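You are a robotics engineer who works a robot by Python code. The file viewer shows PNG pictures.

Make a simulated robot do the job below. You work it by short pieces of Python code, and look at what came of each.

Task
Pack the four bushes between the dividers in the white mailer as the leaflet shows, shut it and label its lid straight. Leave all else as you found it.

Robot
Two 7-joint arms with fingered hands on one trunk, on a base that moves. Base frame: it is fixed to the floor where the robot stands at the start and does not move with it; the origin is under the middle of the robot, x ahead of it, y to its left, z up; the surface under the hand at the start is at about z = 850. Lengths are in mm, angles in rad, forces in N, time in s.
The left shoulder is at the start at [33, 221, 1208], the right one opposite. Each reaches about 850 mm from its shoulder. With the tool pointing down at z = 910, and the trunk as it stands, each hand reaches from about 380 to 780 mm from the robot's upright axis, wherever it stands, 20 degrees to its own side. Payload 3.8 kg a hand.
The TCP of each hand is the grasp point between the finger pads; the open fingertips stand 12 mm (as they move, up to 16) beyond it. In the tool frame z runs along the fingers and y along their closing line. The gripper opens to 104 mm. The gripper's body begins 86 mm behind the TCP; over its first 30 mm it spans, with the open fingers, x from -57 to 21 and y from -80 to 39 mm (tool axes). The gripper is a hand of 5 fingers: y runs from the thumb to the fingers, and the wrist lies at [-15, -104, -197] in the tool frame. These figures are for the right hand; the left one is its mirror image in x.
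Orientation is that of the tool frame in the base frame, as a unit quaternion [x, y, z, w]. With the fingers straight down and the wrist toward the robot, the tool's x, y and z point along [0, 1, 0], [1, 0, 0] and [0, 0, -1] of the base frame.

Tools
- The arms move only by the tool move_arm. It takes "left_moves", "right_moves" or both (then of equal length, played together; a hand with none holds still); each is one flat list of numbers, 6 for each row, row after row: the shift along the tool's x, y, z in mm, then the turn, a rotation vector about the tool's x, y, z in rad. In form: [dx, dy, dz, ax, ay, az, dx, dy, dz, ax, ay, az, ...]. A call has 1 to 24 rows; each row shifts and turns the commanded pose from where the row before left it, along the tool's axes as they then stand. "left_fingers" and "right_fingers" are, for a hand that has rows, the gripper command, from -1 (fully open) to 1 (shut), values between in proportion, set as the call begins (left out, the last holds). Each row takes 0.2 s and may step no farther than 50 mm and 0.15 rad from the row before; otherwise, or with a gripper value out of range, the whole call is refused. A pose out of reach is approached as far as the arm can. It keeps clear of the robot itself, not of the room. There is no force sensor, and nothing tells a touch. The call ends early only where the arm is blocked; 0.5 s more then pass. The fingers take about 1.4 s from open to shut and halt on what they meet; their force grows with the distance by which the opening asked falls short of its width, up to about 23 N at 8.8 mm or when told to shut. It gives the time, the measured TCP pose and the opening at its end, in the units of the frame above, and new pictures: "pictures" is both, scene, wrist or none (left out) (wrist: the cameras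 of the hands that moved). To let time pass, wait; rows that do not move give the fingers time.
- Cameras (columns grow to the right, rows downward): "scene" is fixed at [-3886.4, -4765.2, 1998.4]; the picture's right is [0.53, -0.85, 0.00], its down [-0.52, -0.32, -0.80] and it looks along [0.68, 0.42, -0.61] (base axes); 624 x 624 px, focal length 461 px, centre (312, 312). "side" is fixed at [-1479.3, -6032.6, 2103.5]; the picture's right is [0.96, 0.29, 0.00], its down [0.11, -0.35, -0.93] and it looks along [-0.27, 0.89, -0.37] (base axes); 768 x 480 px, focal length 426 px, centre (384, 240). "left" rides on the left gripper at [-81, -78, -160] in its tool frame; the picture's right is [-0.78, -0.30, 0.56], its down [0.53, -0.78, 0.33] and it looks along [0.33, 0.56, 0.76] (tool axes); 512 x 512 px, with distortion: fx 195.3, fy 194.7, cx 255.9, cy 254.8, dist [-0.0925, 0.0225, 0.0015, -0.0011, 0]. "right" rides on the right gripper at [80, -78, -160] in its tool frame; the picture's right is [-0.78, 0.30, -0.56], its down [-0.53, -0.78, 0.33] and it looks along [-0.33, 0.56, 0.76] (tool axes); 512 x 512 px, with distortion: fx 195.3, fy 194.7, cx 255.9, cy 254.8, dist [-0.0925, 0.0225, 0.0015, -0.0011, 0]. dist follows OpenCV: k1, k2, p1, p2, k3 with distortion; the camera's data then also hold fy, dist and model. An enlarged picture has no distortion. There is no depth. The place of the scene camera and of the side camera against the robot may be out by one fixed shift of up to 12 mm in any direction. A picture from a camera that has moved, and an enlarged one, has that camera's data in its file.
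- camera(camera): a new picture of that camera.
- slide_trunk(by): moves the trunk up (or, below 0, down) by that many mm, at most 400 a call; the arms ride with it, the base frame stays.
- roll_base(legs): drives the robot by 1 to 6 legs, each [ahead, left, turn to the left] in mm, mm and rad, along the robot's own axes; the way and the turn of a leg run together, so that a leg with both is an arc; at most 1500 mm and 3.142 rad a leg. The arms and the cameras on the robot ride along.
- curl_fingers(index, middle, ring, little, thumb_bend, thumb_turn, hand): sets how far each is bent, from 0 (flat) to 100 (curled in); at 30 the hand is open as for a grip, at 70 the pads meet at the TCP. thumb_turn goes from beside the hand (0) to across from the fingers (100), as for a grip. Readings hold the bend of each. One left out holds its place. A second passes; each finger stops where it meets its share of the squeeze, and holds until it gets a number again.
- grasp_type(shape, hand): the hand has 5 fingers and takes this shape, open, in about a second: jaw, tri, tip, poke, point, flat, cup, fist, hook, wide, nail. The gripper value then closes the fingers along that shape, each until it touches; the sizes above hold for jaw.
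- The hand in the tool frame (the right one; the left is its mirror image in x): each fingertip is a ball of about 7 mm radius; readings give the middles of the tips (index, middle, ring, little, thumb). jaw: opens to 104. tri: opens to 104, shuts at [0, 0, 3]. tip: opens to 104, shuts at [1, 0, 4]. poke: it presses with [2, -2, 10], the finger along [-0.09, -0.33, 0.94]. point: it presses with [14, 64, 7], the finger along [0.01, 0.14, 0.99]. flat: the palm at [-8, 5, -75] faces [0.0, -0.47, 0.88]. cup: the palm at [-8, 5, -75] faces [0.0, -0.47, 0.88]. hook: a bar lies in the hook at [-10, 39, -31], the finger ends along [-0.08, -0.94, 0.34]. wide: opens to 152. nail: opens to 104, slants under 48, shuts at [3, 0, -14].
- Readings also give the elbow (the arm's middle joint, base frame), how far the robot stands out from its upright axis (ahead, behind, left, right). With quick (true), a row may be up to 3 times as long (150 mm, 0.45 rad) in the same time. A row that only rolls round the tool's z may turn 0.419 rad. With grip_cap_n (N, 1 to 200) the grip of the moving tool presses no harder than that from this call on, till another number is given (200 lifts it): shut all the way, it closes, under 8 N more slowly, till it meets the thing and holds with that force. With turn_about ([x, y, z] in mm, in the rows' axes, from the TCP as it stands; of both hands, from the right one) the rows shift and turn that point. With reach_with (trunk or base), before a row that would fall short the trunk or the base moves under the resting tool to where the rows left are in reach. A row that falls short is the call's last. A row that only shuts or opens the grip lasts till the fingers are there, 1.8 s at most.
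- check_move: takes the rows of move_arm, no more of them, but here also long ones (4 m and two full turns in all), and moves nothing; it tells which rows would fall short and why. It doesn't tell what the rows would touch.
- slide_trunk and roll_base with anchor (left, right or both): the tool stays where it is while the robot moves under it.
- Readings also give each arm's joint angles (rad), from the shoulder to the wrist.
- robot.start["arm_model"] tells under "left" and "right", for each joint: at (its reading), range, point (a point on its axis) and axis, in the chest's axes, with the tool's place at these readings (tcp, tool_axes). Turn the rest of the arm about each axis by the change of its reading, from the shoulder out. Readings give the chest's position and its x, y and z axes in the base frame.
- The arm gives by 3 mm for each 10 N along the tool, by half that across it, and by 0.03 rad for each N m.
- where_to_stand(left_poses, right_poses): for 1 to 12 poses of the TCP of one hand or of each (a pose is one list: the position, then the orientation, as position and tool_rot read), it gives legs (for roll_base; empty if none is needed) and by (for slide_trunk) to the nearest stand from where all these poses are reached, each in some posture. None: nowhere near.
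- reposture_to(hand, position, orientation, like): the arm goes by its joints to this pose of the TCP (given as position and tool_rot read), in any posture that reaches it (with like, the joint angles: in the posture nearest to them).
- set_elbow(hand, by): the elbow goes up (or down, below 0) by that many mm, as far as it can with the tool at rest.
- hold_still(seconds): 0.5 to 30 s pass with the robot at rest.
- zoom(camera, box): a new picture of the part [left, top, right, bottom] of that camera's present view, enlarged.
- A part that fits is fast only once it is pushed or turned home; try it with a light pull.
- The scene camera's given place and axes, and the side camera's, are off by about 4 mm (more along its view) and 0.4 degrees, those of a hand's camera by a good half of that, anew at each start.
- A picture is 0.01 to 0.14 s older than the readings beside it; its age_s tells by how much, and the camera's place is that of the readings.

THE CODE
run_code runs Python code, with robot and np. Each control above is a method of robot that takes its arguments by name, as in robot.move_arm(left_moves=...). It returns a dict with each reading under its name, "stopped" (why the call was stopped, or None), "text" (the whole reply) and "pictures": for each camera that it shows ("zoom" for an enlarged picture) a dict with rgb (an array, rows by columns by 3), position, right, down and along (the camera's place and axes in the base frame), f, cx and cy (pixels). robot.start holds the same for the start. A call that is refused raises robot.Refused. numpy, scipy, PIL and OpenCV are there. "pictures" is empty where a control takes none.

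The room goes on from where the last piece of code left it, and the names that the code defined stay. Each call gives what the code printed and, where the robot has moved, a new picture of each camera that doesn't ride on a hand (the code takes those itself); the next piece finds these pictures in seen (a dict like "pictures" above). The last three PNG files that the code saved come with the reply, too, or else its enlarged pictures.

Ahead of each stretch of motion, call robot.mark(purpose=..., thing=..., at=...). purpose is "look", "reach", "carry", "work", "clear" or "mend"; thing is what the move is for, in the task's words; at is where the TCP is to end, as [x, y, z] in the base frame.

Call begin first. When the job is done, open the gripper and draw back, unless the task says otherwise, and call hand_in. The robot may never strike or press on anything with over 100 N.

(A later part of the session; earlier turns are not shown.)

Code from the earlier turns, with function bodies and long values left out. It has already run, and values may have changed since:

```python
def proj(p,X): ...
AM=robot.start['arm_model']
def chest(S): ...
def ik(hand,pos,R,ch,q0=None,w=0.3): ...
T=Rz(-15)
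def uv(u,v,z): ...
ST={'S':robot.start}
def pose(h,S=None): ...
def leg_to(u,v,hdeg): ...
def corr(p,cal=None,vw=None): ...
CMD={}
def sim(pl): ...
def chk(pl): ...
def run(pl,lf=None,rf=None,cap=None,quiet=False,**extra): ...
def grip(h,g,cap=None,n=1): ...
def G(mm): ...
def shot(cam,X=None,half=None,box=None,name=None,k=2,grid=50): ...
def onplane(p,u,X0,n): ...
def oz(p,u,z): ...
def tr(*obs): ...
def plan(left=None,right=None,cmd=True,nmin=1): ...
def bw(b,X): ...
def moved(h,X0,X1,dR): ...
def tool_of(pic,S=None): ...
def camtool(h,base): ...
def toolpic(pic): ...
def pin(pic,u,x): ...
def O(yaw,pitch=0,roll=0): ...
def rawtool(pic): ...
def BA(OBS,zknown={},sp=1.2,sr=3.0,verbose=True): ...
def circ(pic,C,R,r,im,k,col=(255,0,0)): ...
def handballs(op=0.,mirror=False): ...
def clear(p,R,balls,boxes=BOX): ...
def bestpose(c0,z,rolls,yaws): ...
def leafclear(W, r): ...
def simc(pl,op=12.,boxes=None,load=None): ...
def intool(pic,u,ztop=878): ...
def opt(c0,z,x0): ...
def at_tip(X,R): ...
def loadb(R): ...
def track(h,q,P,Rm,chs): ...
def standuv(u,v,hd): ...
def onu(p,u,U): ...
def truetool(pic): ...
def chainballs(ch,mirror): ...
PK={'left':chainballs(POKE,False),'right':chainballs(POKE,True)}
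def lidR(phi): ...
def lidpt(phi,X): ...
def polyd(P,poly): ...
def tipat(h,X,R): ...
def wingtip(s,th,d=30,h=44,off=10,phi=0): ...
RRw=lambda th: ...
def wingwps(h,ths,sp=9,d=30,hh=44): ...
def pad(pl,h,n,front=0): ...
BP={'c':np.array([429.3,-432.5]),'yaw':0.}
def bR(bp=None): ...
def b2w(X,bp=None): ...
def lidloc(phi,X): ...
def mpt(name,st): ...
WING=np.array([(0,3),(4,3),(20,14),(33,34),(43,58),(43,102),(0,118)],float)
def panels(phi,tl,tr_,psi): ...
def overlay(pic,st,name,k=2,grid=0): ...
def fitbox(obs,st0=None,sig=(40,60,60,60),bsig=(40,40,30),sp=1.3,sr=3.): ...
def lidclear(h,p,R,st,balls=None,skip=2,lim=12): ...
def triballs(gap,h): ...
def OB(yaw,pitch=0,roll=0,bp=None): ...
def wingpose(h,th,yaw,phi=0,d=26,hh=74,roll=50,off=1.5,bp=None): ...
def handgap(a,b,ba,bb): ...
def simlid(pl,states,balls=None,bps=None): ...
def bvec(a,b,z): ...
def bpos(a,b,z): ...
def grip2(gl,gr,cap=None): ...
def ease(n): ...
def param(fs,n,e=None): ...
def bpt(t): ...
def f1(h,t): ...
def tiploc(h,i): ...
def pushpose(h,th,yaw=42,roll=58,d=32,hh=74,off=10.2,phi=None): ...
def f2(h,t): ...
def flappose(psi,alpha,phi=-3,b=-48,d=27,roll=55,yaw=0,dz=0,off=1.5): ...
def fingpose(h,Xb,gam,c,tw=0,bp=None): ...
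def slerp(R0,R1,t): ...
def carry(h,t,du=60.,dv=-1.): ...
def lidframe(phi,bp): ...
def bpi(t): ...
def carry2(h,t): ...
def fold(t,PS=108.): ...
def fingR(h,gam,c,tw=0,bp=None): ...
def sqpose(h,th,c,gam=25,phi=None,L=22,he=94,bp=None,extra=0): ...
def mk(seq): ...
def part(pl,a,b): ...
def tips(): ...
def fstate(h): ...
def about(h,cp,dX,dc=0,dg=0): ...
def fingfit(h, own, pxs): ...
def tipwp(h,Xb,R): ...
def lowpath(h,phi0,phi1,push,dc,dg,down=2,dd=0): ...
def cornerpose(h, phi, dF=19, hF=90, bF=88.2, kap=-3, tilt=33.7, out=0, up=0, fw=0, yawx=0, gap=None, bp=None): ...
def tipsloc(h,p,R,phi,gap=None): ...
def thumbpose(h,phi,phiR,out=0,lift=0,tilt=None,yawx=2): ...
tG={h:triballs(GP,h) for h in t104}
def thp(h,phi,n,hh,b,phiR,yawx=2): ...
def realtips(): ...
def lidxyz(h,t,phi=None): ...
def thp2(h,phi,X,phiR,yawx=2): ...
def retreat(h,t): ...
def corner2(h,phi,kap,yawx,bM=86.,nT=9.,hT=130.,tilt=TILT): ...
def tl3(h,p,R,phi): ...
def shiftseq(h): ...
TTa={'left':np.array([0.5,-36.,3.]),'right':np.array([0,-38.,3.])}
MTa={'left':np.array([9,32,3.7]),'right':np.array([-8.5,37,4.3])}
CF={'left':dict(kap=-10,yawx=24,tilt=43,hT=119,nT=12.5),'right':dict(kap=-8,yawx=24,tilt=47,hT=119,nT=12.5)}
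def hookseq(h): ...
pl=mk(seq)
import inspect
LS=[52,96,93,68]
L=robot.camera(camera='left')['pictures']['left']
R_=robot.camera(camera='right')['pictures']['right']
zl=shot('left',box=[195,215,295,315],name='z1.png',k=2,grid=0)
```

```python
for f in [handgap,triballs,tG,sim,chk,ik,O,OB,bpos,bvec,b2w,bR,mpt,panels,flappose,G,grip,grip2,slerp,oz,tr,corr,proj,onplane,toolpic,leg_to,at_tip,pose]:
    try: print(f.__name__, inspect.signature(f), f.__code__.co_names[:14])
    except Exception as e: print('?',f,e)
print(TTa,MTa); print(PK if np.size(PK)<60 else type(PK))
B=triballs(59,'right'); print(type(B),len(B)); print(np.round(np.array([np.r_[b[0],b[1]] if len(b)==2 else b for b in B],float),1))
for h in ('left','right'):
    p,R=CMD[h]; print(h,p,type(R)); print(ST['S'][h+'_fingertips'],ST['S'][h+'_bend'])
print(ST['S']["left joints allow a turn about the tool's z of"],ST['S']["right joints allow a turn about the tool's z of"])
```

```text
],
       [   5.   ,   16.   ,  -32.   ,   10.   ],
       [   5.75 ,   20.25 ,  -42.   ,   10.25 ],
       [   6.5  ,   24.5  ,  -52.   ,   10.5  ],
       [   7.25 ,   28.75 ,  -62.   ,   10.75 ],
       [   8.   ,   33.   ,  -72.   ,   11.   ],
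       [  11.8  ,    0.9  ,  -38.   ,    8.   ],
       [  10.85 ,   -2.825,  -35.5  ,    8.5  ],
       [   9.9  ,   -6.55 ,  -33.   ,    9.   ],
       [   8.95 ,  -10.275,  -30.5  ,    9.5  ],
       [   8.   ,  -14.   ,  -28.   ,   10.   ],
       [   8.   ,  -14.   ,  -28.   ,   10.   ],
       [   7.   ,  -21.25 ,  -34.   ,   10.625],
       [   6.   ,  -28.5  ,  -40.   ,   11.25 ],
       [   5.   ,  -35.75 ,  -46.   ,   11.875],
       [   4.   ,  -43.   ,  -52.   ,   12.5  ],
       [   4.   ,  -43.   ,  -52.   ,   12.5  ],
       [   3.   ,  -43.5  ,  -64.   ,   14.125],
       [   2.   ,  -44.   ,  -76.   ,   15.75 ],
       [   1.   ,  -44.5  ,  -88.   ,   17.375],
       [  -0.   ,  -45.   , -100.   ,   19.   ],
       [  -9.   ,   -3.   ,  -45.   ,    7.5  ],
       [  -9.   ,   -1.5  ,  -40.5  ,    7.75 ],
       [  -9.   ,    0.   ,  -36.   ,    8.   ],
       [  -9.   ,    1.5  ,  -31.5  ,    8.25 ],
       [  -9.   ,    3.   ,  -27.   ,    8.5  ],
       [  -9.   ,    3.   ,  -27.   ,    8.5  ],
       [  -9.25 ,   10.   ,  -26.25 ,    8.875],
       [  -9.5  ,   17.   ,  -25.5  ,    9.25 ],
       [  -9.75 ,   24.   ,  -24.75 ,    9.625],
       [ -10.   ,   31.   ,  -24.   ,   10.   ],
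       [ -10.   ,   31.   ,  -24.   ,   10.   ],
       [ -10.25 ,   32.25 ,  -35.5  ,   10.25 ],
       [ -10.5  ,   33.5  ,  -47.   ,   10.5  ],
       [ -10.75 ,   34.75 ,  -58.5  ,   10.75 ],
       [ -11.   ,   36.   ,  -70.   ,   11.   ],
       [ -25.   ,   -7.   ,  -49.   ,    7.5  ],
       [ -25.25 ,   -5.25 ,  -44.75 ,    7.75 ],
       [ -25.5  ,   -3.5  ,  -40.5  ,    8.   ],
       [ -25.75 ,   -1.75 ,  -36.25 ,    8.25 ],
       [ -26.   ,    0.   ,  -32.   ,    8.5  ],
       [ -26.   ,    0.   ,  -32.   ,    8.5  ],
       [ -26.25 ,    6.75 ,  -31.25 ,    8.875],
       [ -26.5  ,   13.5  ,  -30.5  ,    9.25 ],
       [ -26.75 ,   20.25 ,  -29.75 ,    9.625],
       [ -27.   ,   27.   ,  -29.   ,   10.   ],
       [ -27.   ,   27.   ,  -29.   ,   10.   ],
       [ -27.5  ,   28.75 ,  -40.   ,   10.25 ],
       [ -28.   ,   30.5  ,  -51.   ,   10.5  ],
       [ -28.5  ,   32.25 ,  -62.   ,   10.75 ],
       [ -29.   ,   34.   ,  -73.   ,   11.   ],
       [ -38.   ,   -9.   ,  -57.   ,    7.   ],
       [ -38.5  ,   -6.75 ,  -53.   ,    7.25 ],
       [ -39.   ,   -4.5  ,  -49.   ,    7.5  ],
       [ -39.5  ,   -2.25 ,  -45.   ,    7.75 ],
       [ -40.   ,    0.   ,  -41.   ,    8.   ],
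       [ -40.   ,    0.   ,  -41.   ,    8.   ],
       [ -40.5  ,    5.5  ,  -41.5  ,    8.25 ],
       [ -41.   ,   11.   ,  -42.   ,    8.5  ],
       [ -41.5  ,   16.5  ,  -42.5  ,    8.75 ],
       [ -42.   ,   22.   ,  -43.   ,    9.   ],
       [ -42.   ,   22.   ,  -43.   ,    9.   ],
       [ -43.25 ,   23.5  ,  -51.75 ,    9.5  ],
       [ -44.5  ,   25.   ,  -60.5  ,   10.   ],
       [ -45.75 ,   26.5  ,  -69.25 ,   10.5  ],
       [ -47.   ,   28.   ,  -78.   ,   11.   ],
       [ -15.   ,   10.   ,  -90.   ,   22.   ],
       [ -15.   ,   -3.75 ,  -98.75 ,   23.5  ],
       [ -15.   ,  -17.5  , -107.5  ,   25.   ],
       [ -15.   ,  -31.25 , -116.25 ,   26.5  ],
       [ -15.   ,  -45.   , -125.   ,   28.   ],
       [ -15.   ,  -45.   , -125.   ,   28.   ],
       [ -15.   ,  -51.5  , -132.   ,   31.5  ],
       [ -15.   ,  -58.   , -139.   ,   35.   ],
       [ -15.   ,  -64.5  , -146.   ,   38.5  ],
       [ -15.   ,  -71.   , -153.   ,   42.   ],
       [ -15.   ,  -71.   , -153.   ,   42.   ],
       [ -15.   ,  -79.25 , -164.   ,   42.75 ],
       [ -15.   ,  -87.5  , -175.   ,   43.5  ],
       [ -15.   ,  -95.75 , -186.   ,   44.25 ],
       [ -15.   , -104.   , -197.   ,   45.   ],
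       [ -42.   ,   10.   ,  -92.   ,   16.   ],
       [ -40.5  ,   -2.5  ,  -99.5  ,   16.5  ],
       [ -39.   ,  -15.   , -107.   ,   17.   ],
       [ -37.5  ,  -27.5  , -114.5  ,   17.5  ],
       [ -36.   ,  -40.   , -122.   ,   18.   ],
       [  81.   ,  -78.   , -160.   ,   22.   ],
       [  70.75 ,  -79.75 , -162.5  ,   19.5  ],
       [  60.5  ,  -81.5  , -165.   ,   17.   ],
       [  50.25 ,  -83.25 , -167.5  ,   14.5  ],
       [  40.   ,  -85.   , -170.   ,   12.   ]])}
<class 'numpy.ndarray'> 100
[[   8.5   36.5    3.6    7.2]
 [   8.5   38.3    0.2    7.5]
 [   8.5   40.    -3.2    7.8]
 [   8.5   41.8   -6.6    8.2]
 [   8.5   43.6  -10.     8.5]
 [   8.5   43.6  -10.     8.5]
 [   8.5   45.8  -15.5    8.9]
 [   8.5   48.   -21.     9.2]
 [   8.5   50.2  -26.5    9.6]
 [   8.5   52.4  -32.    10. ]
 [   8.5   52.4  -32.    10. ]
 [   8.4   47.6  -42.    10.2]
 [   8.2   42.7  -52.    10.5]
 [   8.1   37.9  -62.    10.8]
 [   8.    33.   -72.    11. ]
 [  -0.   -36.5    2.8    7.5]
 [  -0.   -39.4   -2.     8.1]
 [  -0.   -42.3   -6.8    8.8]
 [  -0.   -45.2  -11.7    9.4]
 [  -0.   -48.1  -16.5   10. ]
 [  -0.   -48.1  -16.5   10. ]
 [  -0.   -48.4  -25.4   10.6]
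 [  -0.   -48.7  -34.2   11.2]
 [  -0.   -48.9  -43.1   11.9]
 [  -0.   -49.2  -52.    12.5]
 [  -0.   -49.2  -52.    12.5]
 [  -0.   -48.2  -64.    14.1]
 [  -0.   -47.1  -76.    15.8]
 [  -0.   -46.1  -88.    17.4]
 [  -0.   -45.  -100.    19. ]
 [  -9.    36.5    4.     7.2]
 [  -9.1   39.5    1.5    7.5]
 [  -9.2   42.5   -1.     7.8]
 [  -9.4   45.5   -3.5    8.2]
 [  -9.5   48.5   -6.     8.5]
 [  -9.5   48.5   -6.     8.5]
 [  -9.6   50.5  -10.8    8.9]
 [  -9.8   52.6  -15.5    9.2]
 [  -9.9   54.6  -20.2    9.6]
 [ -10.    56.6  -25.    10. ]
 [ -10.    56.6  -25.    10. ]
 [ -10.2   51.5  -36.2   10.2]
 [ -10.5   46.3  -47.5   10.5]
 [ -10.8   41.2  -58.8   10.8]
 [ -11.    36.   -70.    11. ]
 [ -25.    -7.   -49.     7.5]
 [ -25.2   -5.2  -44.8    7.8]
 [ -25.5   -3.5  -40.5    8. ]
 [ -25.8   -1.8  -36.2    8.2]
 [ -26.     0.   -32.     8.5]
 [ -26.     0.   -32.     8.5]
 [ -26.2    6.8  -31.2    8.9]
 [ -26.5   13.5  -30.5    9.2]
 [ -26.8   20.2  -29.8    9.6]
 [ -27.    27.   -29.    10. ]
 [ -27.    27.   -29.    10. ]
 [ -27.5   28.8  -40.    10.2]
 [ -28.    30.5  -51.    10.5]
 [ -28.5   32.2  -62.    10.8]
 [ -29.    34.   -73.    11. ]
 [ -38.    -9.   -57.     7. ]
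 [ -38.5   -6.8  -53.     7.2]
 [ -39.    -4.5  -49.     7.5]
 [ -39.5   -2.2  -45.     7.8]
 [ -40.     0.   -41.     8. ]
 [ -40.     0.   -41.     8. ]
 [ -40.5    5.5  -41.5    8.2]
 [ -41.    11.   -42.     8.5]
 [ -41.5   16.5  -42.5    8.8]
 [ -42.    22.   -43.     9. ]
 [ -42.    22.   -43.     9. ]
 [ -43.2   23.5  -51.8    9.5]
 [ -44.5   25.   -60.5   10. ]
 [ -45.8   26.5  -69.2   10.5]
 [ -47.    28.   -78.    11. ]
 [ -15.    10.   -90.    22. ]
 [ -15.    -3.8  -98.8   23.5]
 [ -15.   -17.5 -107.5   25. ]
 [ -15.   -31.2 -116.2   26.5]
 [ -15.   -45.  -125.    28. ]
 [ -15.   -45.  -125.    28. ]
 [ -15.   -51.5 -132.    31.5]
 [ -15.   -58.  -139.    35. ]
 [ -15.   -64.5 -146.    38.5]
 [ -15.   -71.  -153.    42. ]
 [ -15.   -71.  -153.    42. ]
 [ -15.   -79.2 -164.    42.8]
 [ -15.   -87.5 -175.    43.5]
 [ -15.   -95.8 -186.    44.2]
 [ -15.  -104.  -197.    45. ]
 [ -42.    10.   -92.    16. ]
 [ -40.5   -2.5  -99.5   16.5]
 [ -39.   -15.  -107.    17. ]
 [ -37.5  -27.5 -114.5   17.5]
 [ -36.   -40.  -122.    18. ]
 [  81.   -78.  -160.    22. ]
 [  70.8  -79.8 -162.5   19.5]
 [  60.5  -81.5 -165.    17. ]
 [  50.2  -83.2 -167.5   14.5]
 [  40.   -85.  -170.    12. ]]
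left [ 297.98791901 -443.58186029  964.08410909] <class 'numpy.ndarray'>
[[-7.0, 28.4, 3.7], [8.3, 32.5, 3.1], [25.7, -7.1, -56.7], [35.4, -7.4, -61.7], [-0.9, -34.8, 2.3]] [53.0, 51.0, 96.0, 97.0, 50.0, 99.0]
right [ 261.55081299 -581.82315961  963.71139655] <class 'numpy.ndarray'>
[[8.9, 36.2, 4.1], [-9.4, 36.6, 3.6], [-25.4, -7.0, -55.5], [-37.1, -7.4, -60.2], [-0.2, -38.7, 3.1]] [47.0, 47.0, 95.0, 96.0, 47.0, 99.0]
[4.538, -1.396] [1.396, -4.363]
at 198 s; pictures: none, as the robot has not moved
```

```python
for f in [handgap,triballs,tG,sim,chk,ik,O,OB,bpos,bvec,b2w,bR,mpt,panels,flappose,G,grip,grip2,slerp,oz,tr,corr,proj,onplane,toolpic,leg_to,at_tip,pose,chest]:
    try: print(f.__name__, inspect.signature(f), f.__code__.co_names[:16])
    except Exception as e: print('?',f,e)
print(TTa,MTa); print(PK.keys())
print(O(0,0,0).round(2),'\n',O(30,0,0).round(2),'\n',O(0,30,0).round(2),'\n',O(0,0,30).round(2))
o,A=lidframe(52,BP); print(o,A.round(2))
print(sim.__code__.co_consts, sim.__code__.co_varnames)
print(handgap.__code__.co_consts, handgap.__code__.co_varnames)
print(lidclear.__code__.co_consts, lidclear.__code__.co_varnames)
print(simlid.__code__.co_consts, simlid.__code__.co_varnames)
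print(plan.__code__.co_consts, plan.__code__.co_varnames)
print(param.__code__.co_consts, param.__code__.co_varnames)
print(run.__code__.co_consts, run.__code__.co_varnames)
```

```text
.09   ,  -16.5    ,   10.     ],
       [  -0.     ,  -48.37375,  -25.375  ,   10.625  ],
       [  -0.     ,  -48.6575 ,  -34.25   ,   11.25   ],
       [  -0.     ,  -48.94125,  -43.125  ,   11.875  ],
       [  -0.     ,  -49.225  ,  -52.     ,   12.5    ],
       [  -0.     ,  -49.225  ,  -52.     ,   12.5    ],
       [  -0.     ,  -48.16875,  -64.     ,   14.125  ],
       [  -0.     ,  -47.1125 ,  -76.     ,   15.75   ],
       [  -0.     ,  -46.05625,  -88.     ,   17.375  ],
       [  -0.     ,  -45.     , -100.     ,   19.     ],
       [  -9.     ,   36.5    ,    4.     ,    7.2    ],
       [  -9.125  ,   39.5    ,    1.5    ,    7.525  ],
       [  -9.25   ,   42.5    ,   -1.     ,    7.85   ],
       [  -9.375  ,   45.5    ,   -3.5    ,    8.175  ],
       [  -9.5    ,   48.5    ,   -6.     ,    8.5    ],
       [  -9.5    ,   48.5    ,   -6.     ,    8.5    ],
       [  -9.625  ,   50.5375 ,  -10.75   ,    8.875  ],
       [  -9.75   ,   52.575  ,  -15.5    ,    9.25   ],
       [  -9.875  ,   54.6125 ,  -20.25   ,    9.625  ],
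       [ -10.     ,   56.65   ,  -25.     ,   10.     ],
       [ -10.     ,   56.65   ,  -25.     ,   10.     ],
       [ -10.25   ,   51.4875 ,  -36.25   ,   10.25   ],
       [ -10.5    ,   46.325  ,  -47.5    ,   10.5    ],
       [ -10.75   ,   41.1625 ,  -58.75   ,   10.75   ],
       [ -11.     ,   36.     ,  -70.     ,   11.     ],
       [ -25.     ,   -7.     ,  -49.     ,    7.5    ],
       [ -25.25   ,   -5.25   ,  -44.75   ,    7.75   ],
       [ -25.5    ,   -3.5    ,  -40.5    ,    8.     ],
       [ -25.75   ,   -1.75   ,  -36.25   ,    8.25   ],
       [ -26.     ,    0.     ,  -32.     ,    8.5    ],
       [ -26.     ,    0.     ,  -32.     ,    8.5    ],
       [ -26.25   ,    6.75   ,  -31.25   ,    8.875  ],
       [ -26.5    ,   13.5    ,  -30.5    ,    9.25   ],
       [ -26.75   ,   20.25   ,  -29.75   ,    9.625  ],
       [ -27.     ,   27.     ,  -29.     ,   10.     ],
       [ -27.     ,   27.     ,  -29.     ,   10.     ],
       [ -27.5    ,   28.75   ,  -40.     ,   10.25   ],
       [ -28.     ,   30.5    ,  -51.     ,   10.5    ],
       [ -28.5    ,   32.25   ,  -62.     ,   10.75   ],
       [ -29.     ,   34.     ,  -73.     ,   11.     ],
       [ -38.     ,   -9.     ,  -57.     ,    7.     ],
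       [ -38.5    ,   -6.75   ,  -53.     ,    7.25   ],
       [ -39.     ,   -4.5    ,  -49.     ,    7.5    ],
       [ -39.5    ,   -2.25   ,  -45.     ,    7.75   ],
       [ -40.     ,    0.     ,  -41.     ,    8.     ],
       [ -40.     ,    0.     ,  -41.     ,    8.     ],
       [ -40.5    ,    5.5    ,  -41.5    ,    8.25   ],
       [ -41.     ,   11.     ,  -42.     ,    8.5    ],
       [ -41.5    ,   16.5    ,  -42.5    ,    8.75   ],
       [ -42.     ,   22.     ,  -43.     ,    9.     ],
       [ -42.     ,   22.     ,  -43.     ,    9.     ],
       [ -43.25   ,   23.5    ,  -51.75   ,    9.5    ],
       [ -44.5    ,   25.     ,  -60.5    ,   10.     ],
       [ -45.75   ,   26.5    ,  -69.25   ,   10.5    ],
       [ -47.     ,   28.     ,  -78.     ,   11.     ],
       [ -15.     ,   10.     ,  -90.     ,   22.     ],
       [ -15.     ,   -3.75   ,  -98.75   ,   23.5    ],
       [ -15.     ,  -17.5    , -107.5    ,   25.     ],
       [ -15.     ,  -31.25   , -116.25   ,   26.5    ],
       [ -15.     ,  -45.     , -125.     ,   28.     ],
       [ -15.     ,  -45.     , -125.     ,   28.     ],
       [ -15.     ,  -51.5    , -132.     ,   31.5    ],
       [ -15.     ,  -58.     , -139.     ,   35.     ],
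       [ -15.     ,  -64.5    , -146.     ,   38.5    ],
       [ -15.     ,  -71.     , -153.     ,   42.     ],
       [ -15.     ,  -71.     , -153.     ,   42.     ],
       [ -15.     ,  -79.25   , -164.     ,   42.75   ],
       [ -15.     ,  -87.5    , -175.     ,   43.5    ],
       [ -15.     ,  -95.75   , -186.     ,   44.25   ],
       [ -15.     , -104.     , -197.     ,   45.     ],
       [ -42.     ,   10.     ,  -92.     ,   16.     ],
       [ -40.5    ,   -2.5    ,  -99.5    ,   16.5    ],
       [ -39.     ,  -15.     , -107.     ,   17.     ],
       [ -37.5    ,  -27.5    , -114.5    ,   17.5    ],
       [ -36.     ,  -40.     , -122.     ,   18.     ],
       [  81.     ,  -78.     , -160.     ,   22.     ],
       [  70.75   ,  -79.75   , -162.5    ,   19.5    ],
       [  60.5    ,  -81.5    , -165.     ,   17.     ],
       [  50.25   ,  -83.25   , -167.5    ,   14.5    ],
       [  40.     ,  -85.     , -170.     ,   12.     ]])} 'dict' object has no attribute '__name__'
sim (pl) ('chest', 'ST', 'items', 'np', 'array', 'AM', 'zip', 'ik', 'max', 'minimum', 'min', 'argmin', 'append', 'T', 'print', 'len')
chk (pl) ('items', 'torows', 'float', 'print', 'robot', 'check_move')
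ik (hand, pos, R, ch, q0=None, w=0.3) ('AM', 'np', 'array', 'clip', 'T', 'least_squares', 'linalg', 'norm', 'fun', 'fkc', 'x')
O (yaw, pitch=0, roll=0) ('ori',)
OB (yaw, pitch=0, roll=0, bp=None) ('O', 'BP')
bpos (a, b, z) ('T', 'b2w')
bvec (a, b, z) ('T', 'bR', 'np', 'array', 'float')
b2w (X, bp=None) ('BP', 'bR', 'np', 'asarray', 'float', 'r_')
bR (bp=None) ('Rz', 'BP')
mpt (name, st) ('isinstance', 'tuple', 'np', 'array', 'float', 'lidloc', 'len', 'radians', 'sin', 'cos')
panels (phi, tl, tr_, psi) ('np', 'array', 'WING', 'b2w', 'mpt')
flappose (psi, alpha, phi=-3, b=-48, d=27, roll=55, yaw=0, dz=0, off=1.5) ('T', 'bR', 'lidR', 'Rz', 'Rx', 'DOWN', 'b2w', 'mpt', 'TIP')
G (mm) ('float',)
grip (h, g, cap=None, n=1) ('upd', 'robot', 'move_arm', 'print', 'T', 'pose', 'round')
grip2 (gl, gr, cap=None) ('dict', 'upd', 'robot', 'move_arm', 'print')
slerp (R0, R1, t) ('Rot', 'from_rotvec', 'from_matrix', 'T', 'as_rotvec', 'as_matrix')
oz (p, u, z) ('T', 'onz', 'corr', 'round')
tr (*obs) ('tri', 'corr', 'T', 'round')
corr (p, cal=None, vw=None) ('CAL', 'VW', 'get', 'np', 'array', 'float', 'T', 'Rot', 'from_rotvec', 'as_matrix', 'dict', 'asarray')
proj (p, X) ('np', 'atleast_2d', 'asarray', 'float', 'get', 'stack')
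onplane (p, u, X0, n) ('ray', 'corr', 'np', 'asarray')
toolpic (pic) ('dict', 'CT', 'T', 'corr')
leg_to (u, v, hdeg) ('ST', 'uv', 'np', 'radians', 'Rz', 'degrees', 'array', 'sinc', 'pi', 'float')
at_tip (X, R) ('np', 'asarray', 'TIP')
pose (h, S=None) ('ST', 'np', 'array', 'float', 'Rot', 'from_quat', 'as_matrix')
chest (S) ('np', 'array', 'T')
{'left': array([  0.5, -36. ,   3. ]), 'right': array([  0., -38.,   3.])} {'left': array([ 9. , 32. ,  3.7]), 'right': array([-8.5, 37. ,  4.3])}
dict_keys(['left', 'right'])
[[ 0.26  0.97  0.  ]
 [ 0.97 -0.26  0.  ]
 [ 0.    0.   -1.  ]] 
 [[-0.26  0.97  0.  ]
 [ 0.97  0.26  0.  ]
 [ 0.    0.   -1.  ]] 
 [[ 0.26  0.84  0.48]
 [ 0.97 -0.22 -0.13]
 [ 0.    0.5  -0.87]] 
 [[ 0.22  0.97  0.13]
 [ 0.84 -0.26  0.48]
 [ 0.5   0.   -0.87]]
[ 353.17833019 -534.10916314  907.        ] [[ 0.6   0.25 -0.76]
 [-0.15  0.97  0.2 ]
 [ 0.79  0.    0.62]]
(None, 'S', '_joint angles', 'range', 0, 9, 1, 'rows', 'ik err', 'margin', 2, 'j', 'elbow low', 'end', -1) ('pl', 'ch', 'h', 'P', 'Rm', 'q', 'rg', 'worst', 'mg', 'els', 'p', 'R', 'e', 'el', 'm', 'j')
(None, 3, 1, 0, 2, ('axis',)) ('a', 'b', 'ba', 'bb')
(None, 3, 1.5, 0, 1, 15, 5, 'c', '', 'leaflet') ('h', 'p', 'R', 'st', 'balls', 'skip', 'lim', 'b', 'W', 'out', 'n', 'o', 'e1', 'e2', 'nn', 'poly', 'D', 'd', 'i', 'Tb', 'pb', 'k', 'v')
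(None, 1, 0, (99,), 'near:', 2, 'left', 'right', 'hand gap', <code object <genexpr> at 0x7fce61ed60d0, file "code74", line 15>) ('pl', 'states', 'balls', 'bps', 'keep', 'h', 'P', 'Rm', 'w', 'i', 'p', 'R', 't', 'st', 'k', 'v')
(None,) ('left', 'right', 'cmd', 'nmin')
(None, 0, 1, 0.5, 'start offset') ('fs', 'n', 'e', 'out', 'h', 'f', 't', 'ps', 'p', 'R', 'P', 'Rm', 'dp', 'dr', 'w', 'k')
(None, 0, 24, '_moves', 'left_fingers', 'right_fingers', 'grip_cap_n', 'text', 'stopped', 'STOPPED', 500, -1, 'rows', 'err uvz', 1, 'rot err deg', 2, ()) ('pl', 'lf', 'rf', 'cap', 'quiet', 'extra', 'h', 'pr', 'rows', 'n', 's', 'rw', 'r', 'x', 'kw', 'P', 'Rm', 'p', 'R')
at 198 s; pictures: none, as the robot has not moved
```

```python
from scipy.spatial.transform import Rotation as Rot
def unit(v): v=np.asarray(v,float); return v/np.linalg.norm(v)
def WB(h,p,R,gap):
    B=triballs(gap,h).copy(); B[:,:3]=B[:,:3]@R.T+p; return B
def bgap(A,B):
    D=np.linalg.norm(A[:,None,:3]-B[None,:,:3],axis=2)-A[:,None,3]-B[None,:,3]
    i,j=np.unravel_index(D.argmin(),D.shape); return D[i,j],i,j
def w2b(X,bp=None):
    bp=bp or BP
    X=np.asarray(X,float); return (X@T-np.r_[bp['c'],0])@bR(bp)
print(w2b(bpos(10,20,900)))
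def lidpt(phi,n,b,h,bp=None):
    o,A=lidframe(phi,bp or BP); return o+A@np.array([n,b,h],float)
def flapnh(th,d,off=8.5):
    t=np.radians(th); return -d*np.sin(t)+off*np.cos(t), 124+d*np.cos(t)+off*np.sin(t)
def pinch(phi,th,dT=24,hF=52,bT=0,bF=0,roll=0,nF=8.5,off=8.5,bp=None):
    n,h=flapnh(th,dT,off); Tw=lidpt(phi,n,bT,h,bp)
    o,A=lidframe(phi,bp or BP)
    nf=nF
    for _ in range(3):
        Fw=lidpt(phi,nf,bF,hF,bp); y=unit(Fw-Tw); x=unit(np.cross(A[:,0],y)); 
        if x@A[:,1]<0: x=-x
        z=np.cross(x,y); R=np.c_[x,y,z]@Rot.from_rotvec([0,np.radians(roll),0]).as_matrix()
        nf=nF+abs(8.8*(R[:,0]@A[:,0]))
    L=np.linalg.norm(Fw-Tw); g=L-15.5
    p=Fw-R@np.array([0,g/2+7,3.8])
    return p,R,g
def leftpose(phi,db=8):
    p,R=corner2('left',phi,**CF['left']); return p+bvec(0,db,0),R
pL,RL=leftpose(58)
BL=WB('left',pL,RL,52)
print('left cam',w2b(BL[95,:3]).round(),'wrist',w2b(BL[89,:3]).round(),'palm',w2b(BL[75,:3]).round(),w2b(BL[79,:3]).round(),'thumb',w2b(BL[[15,19,24,29],:3]).round())
ch=chest(ST['S'])
for bT,bF in [(0,0),(-20,-20),(-20,0),(-30,0),(-40,-20),(-40,-10)]:
  for roll in (0,15,30):
    p,R,g=pinch(60,110,bT=bT,bF=bF,roll=roll)
    BR=WB('right',p,R,g); d,i,j=bgap(BR,BL)
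    print(bT,bF,roll,'g',round(g),'gap',round(d),i,j,'cam',w2b(BR[95,:3]).round(),'wrist',w2b(BR[89,:3]).round())
print(ik('right',p,R,ch,np.array(ST['S']['right_joint angles'])))
```

```text
[ 10.  20. 900.]
left cam [-107.  184. 1097.] wrist [-202.  158. 1059.] palm [-84. 146. 956.] [-130.  140. 1002.] thumb [[ -30.   61.  979.]
 [ -48.   68.  991.]
 [ -73.   92. 1000.]
 [-104.  128. 1008.]]
0 0 0 g 64 gap 48 23 19 cam [ -81.   81. 1113.] wrist [-104.  -15. 1152.]
0 0 15 g 65 gap 58 17 15 cam [ -84.   36. 1128.] wrist [-109.  -66. 1140.]
0 0 30 g 66 gap 59 15 15 cam [ -87.  -12. 1130.] wrist [-113. -113. 1116.]
-20 -20 0 g 64 gap 68 23 18 cam [ -81.   61. 1113.] wrist [-104.  -35. 1152.]
-20 -20 15 g 65 gap 76 16 15 cam [ -84.   16. 1128.] wrist [-109.  -86. 1140.]
-20 -20 30 g 66 gap 76 15 15 cam [ -87.  -32. 1130.] wrist [-113. -133. 1116.]
-20 0 0 g 66 gap 66 3 15 cam [ -93.   31. 1122.] wrist [ -92.  -72. 1148.]
-20 0 15 g 67 gap 67 0 15 cam [ -85.  -15. 1131.] wrist [ -85. -121. 1129.]
-20 0 30 g 68 gap 67 0 15 cam [ -77.  -62. 1127.] wrist [ -79. -164. 1099.]
-30 0 0 g 69 gap 66 3 15 cam [ -94.    7. 1125.] wrist [ -81.  -96. 1145.]
-30 0 15 g 70 gap 66 0 15 cam [ -80.  -38. 1131.] wrist [ -69. -143. 1124.]
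-30 0 30 g 71 gap 67 0 15 cam [ -67.  -83. 1125.] wrist [ -59. -184. 1090.]
-40 -20 0 g 66 gap 80 3 15 cam [ -93.   11. 1122.] wrist [ -92.  -92. 1148.]
-40 -20 15 g 67 gap 81 0 15 cam [ -85.  -35. 1131.] wrist [ -85. -141. 1129.]
-40 -20 30 g 68 gap 81 0 15 cam [ -77.  -82. 1127.] wrist [ -79. -184. 1099.]
-40 -10 0 g 69 gap 73 3 15 cam [ -94.   -3. 1125.] wrist [ -81. -106. 1145.]
-40 -10 15 g 70 gap 73 0 15 cam [ -80.  -48. 1131.] wrist [ -69. -153. 1124.]
-40 -10 30 g 71 gap 74 0 15 cam [ -67.  -93. 1125.] wrist [ -59. -194. 1090.]
(array([ 0.75309675,  0.73871422, -0.75765385,  1.76656768,  1.35058011,
       -0.94701821,  0.519504  ]), np.float64(0.006206812393324677), array([-116.4977237 , -810.08610872, 1040.91778376]))
at 198 s; pictures: none, as the robot has not moved
```

```python
def ang(Ra,Rb): return np.degrees(np.linalg.norm(Rot.from_matrix(Ra.T@Rb).as_rotvec()))
Bm=T@bR(BP)
pR,RR=corner2('right',58,**CF['right'])
print((Bm.T@RR).round(2))
rg=np.array([j['range'] for j in robot.start['arm_model']['right']['joints']]) if 'joints' in robot.start['arm_model']['right'] else np.array(AM['right']['range'])
print(rg.round(2))
q0=np.array(ST['S']['right_joint angles'])
for bT,bF in [(0,0),(10,-10),(10,-25),(-10,10)]:
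  for roll in (0,15,30,45):
    out=[]
    for phi in (60,75):
        p,R,g=pinch(phi,110,bT=bT,bF=bF,roll=roll)
        q,e,el=ik('right',p,R,ch,q0); out.append((round(ang(RR,R)),q.round(2),round(e,2)))
    p,R,g=pinch(60,110,bT=bT,bF=bF,roll=roll)
    lc=lidclear('right',p,R,[60,90,90,110],triballs(g,'right'))
    print(bT,bF,roll,round(g),out,lc)
```

```text
[[ 0.6   0.37  0.71]
 [-0.4  -0.63  0.66]
 [ 0.69 -0.68 -0.23]]
[[-1.15  2.97]
 [-0.4   2.57]
 [-2.57  2.57]
 [ 0.03  2.51]
 [-2.86  2.86]
 [-2.01  2.01]
 [-3.    3.  ]]
0 0 0 64 [(114, array([ 1.09,  0.44, -1.11,  1.83,  0.59, -1.63,  1.11]), np.float64(0.01)), (114, array([ 0.91,  0.49, -1.15,  2.  ,  0.2 , -1.54,  1.19]), np.float64(0.0))] {'lid': (-1.9, 'mid0'), 'flap': (-3.4, 'thb0')}
0 0 15 65 [(103, array([ 0.98,  0.58, -1.02,  1.93,  0.65, -1.4 ,  1.19]), np.float64(0.01)), (104, array([ 0.79,  0.64, -1.05,  2.08,  0.25, -1.25,  1.27]), np.float64(0.0))] {'lid': (-1.9, 'mid0'), 'flap': (-3.4, 'thb0')}
0 0 30 66 [(93, array([ 0.82,  0.68, -0.9 ,  1.98,  0.71, -1.13,  1.21]), np.float64(0.01)), (96, array([ 0.7 ,  0.78, -1.  ,  2.09,  0.31, -0.9 ,  1.37]), np.float64(0.0))] {'lid': (-1.9, 'mid0'), 'flap': (-3.4, 'thb0')}
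0 0 45 66 [(84, array([ 0.64,  0.74, -0.78,  1.98,  0.81, -0.85,  1.18]), np.float64(0.0)), (89, array([ 0.65,  0.88, -1.  ,  2.04,  0.34, -0.52,  1.51]), np.float64(0.01))] {'lid': (-8.6, 'ring6'), 'wR': (2.3, 'lit0'), 'flap': (-3.4, 'thb0')}
10 -10 0 66 [(111, array([ 1.14,  0.29, -1.17,  1.7 ,  0.49, -1.86,  1.27]), np.float64(0.01)), (109, array([ 0.97,  0.34, -1.21,  1.87,  0.13, -1.81,  1.35]), np.float64(0.0))] {'lid': (-1.9, 'mid0'), 'flap': (-3.4, 'thb0')}
10 -10 15 67 [(99, array([ 1.02,  0.43, -1.07,  1.87,  0.49, -1.68,  1.37]), np.float64(0.01)), (98, array([ 0.84,  0.49, -1.12,  2.03,  0.1 , -1.57,  1.45]), np.float64(0.0))] {'lid': (-1.9, 'mid0'), 'flap': (-3.3, 'thb0')}
10 -10 30 68 [(88, array([ 0.84,  0.55, -0.94,  2.  ,  0.46, -1.45,  1.44]), np.float64(0.0)), (89, array([ 0.69,  0.63, -1.03,  2.11,  0.07, -1.27,  1.56]), np.float64(0.0))] {'lid': (-1.9, 'mid0'), 'flap': (-3.2, 'thb0')}
10 -10 45 69 [(78, array([ 0.69,  0.68, -0.86,  2.07,  0.45, -1.14,  1.54]), np.float64(0.0)), (82, array([ 0.55,  0.74, -0.95,  2.13,  0.01, -0.91,  1.72]), np.float64(0.0))] {'lid': (-8.6, 'ring6'), 'wR': (5.1, 'lit11'), 'flap': (-3.2, 'thb0')}
10 -25 0 71 [(109, array([ 1.16,  0.21, -1.18,  1.59,  0.46, -2.  ,  1.34]), np.float64(0.0)), (105, array([ 1.  ,  0.26, -1.22,  1.77,  0.12, -1.95,  1.44]), np.float64(0.0))] {'lid': (-1.9, 'mid0'), 'flap': (-3.4, 'thb0')}
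10 -25 15 72 [(97, array([ 1.03,  0.35, -1.08,  1.8 ,  0.42, -1.85,  1.45]), np.float64(0.01)), (95, array([ 0.87,  0.41, -1.14,  1.96,  0.06, -1.76,  1.54]), np.float64(0.0))] {'lid': (-1.9, 'mid0'), 'flap': (-3.2, 'thb0')}
10 -25 30 73 [(85, array([ 0.89,  0.48, -0.99,  1.97,  0.38, -1.64,  1.56]), np.float64(0.0)), (85, array([ 0.72,  0.55, -1.06,  2.09, -0.02, -1.49,  1.65]), np.float64(0.0))] {'lid': (-1.9, 'mid0'), 'flap': (-3.1, 'thb0')}
10 -25 45 74 [(75, array([ 0.71,  0.6 , -0.89,  2.09,  0.31, -1.37,  1.66]), np.float64(0.0)), (77, array([ 0.55,  0.67, -0.98,  2.15, -0.11, -1.16,  1.8 ]), np.float64(0.0))] {'lid': (-8.7, 'ring6'), 'wR': (0.4, 'lit9'), 'flap': (-5.9, 'lit2')}
-10 10 0 66 [(119, array([ 1.03,  0.55, -1.04,  1.86,  0.76, -1.39,  0.88]), np.float64(0.0)), (120, array([ 0.88,  0.63, -1.08,  2.03,  0.38, -1.25,  0.98]), np.float64(0.0))] {'lid': (-1.9, 'mid0'), 'flap': (-3.4, 'thb0')}
-10 10 15 67 [(108, array([ 0.92,  0.65, -0.94,  1.87,  0.91, -1.17,  0.88]), np.float64(0.02)), (111, array([ 0.79,  0.74, -1.  ,  2.03,  0.55, -0.95,  0.99]), np.float64(0.0))] {'lid': (-1.9, 'mid0'), 'flap': (-3.4, 'thb0')}
-10 10 30 68 [(99, array([ 0.77,  0.7 , -0.81,  1.85,  1.09, -0.96,  0.8 ]), np.float64(0.02)), (104, array([ 0.75,  0.85, -1.  ,  1.97,  0.79, -0.62,  0.94]), np.float64(0.0))] {'lid': (-1.9, 'mid0'), 'flap': (-3.5, 'thb0')}
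-10 10 45 69 [(91, array([ 0.59,  0.67, -0.65,  1.79,  1.32, -0.82,  0.61]), np.float64(0.02)), (97, array([ 0.49,  0.74, -0.7 ,  1.86,  1.28, -0.53,  0.42]), np.float64(0.01))] {'lid': (-8.6, 'ring6'), 'wR': (1.2, 'lit0'), 'flap': (-3.5, 'thb0')}
at 198 s; pictures: none, as the robot has not moved
```

```python
def inlid(Xb,phi):
    o,A=lidframe(phi,BP); return (T@b2w(Xb)-o)@A
for nm in [('lid',0,0),('lid',0,124),('lid',0,124,1.5),('flap',0,0),('flap',0,44),('flap',0,24,1.5),('wR',0,60),('wR',43,60)]:
    print(nm,inlid(mpt(nm,[60,90,90,110]),60).round(1),inlid(mpt(nm,[60,90,90,90]),60).round(1))
print(np.array(WING).round(1)); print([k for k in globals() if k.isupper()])
L=robot.camera(camera='left')['pictures']['left']; R_=robot.camera(camera='right')['pictures']['right']
zl=shot('left',box=[190,300,320,430],name='z1.png',k=2,grid=50)
zr=shot('right',box=[190,310,320,440],name='z2.png',k=2,grid=50)
```

```text
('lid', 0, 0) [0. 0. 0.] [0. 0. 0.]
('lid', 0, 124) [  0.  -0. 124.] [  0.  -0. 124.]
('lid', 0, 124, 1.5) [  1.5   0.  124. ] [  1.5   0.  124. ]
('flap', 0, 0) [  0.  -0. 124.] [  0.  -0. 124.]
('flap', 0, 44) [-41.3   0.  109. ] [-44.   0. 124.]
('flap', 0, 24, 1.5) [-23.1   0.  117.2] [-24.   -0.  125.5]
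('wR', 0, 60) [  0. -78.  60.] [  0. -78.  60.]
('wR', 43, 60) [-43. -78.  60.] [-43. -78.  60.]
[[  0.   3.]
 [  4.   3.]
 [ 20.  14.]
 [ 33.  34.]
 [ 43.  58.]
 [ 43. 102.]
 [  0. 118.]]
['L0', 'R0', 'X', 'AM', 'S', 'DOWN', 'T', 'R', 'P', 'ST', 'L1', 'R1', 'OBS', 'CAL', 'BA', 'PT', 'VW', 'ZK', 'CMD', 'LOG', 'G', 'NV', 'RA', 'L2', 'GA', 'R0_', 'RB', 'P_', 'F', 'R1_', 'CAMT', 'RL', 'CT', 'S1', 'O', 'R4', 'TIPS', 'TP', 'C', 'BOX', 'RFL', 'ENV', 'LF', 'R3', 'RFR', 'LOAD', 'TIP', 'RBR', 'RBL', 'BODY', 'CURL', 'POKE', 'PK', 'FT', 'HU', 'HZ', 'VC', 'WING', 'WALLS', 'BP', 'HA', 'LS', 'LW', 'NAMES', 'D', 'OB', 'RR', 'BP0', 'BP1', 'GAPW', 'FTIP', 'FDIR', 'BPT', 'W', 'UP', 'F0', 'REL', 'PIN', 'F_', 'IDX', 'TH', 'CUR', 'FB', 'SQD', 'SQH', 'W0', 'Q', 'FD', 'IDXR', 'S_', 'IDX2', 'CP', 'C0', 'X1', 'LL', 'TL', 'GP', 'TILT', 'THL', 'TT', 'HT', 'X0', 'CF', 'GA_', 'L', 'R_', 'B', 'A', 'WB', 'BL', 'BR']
at 198 s; pictures: z1.png, z2.png
```

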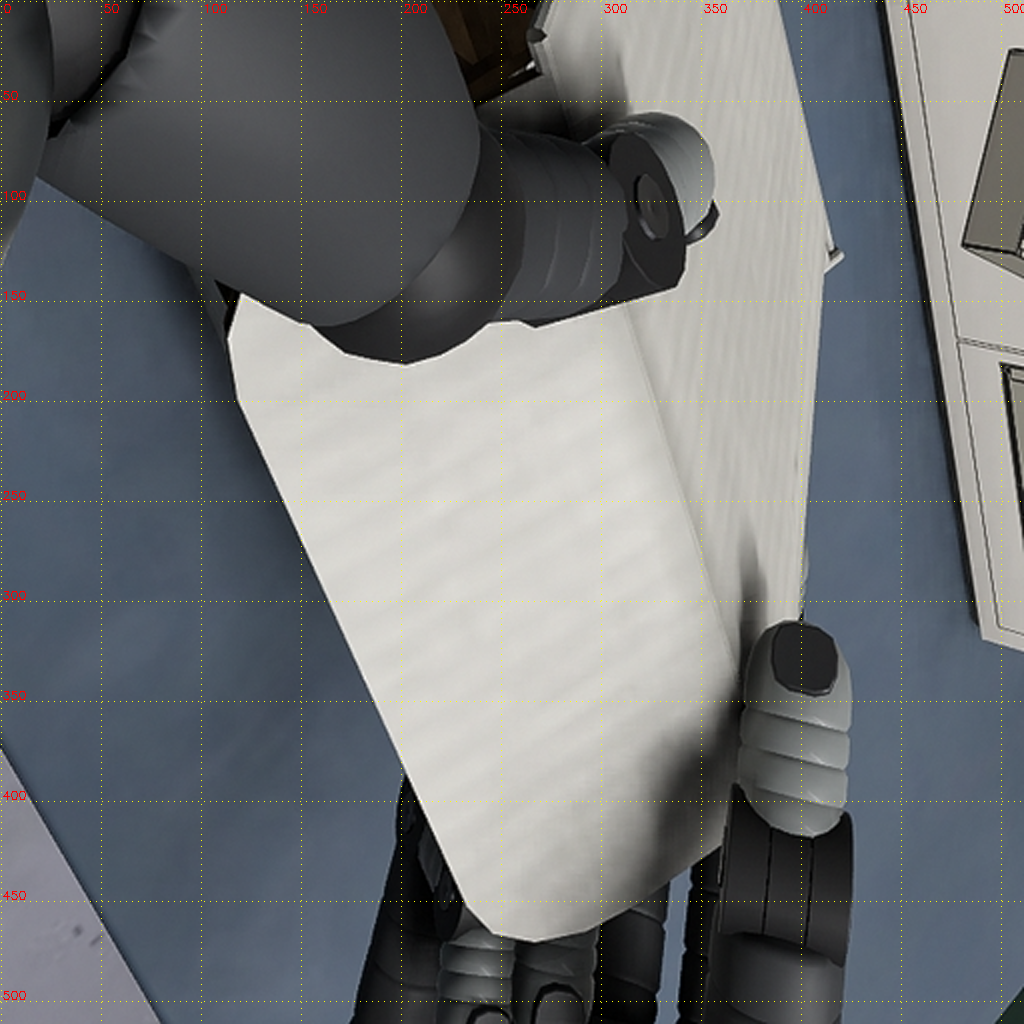

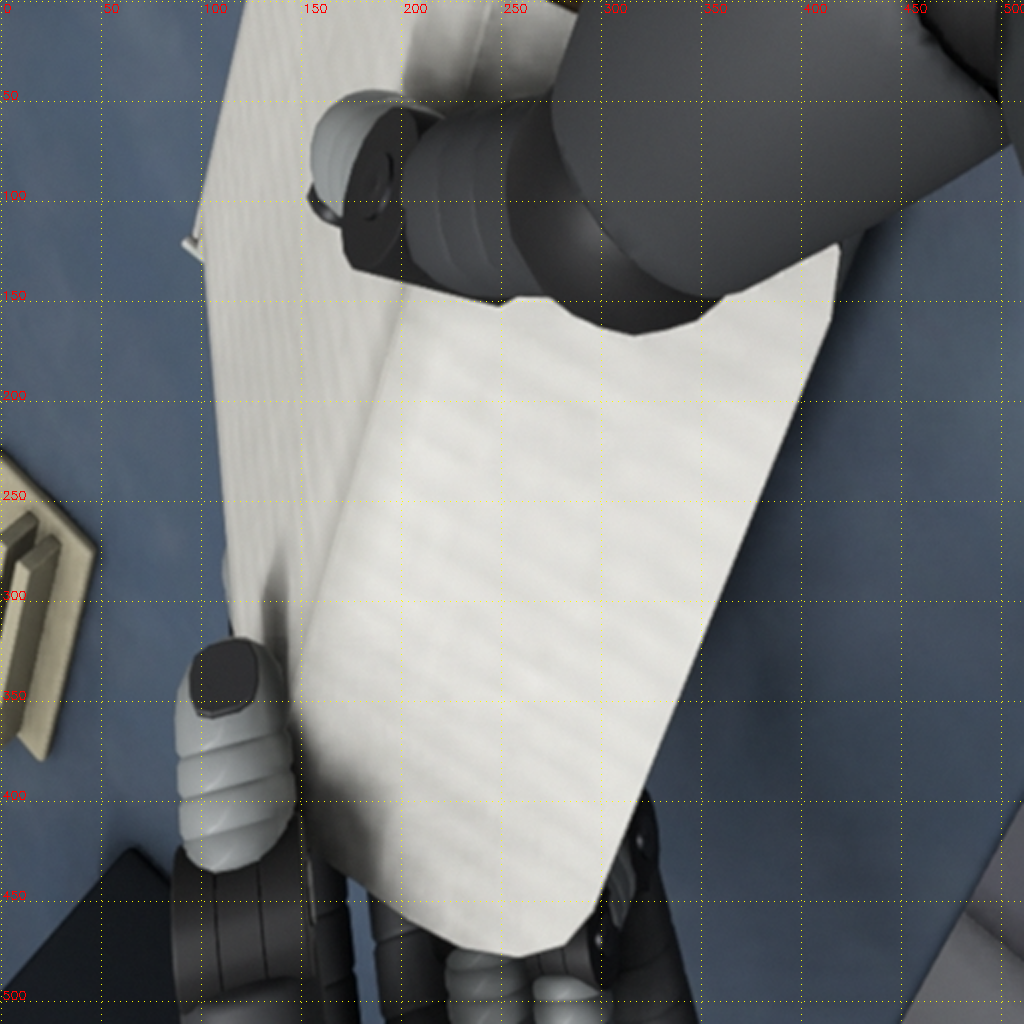

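```python
def cpose(h,phi,db=0,dn=0):
    p,R=corner2(h,phi,**CF[h]); o,A=lidframe(phi,BP)
    return p+bvec(0,db if h=='left' else -db,0)+A[:,0]*dn,R
for h,g in (('left',50),('right',59)):
    for phi,db in [(52,0),(55,0),(57.5,1),(58,4),(58,8)]:
        p,R=cpose(h,phi,db)
        print(h,phi,db,lidclear(h,p,R,[phi,90 if db>2 else 95,90 if db>2 else 95,68],triballs(g,h)))
pl=mk({h:[cpose(h,55,0),cpose(h,57.5,1.5),cpose(h,58,5),cpose(h,58,8)] for h in ('left','right')})
sim(pl); chk(pl)
```

```text
left 52 0 {'lid': (0.4, 'thb1'), 'wL': (-0.6, 'mid0'), 'flap': (1.9, 'thb2')}
left 55 0 {'lid': (0.4, 'thb1'), 'wL': (-0.6, 'mid0'), 'flap': (1.9, 'thb2'), 'left': (11.0, '')}
left 57.5 1 {'lid': (0.4, 'thb1'), 'wL': (0.4, 'mid0'), 'flap': (1.9, 'thb2'), 'front': (10.9, ''), 'left': (8.8, '')}
left 58 4 {'lid': (0.4, 'thb1'), 'wL': (1.6, 'mid0'), 'flap': (1.9, 'thb2'), 'left': (9.9, '')}
left 58 8 {'lid': (0.4, 'thb1'), 'wL': (5.6, 'mid0'), 'flap': (1.9, 'thb2'), 'left': (11.9, '')}
right 52 0 {'lid': (1.0, 'thb1'), 'wR': (-0.4, 'mid0'), 'flap': (2.7, 'thb2')}
right 55 0 {'lid': (1.0, 'thb1'), 'wR': (-0.4, 'mid0'), 'flap': (2.7, 'thb2'), 'right': (9.1, '')}
right 57.5 1 {'lid': (1.0, 'thb1'), 'wR': (0.5, 'mid0'), 'flap': (2.7, 'thb2'), 'front': (8.5, ''), 'right': (6.8, '')}
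right 58 4 {'lid': (1.0, 'thb1'), 'wR': (1.5, 'mid0'), 'flap': (2.7, 'thb2'), 'front': (8.9, ''), 'right': (7.6, '')}
right 58 8 {'lid': (1.0, 'thb1'), 'wR': (5.5, 'mid0'), 'flap': (2.7, 'thb2'), 'front': (11.3, ''), 'right': (9.6, '')}
left rows 4 ik err 0.0 margin 0.12 j 7 elbow low [ 15. -27. 979.] end [ 11. -22. 981.] [ 0.34  0.68 -0.7   2.22  0.13 -1.13  2.88]
right rows 4 ik err 0.0 margin 0.25 j 4 elbow low [ -13. -772.  954.] end [ -17. -777.  956.] [ 0.16  0.57 -0.51  2.26  0.07 -1.18  2.71]
every row is in reach
left fingertips at the last pose, as now bent (base frame): [[316.0, -423.0, 939.0], [306.0, -426.0, 926.0], [244.0, -395.0, 955.0], [234.0, -393.0, 949.0], [276.0, -453.0, 981.0]]
right fingertips at the last pose, as now bent (base frame): [[270.0, -617.0, 937.0], [261.0, -607.0, 924.0], [194.0, -596.0, 956.0], [184.0, -592.0, 951.0], [250.0, -561.0, 982.0]]
at 198 s; pictures: scene, side
```

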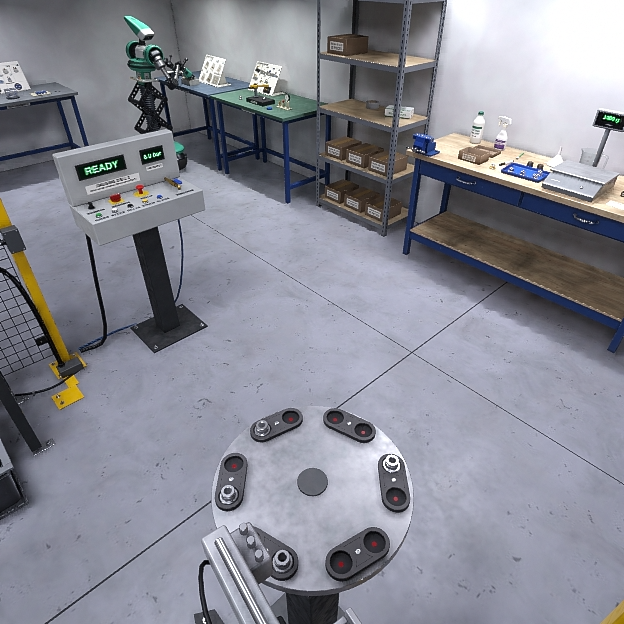

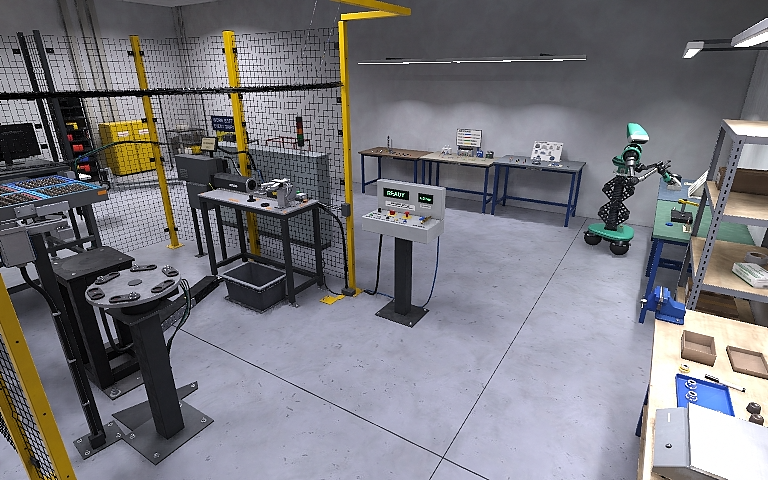

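```python
pl=mk({h:[cpose(h,55.5,0),cpose(h,58,1),cpose(h,59,4.5),cpose(h,59,8)] for h in ('left','right')})
robot.mark(purpose='work',thing='lid of the white mailer',at=[float(x) for x in pl['right'][0][-1].round()])
r=run(pl)
LS=[59,90,90,66]
print(realtips())
L=robot.camera(camera='left')['pictures']['left']; R_=robot.camera(camera='right')['pictures']['right']
overlay(L,LS,'z1.png',grid=50); overlay(R_,LS,'z2.png',grid=50)
shot('side',X=uv(430,-430,940),half=16,name='z3.png',k=1,grid=0)
```

```text
left rows 4 err uvz [-1.3 -0.9 -1.1] rot err deg [-0.16 -0.07 -0.07]
right rows 4 err uvz [-0.4 -0.9  2.6] rot err deg [-0.11  0.    0.18]
t 199.2 stopped None base [-203.5, -369.1, -0.25] chest [-209.9, -371.0, 1210.4]
  left xyz [ 292.3 -434.8  953.3] uvz [ 394.9 -344.3  953.3] gap 57.7 elbow uv [-10. -45. 963.] q [ 0.23  0.59 -0.61  2.23  0.07 -1.12  2.78]
  right xyz [ 252.8 -588.8  956.5] uvz [ 396.6 -503.3  956.5] gap 58.8 elbow uv [ -37. -749.  941.] q [ 0.08  0.45 -0.42  2.27  0.03 -1.17  2.58]
left [[-9.0, 102.0, 66.0], [-25.0, 95.0, 68.0], [13.0, 58.0, 121.0]] thumb d,off -13.2 3.1
right [[-6.0, -102.0, 68.0], [-22.0, -94.0, 72.0], [15.0, -51.0, 121.0]] thumb d,off -14.4 3.3
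None
at 199 s; pictures: scene, side, z1.png, z2.png, z3.png
```

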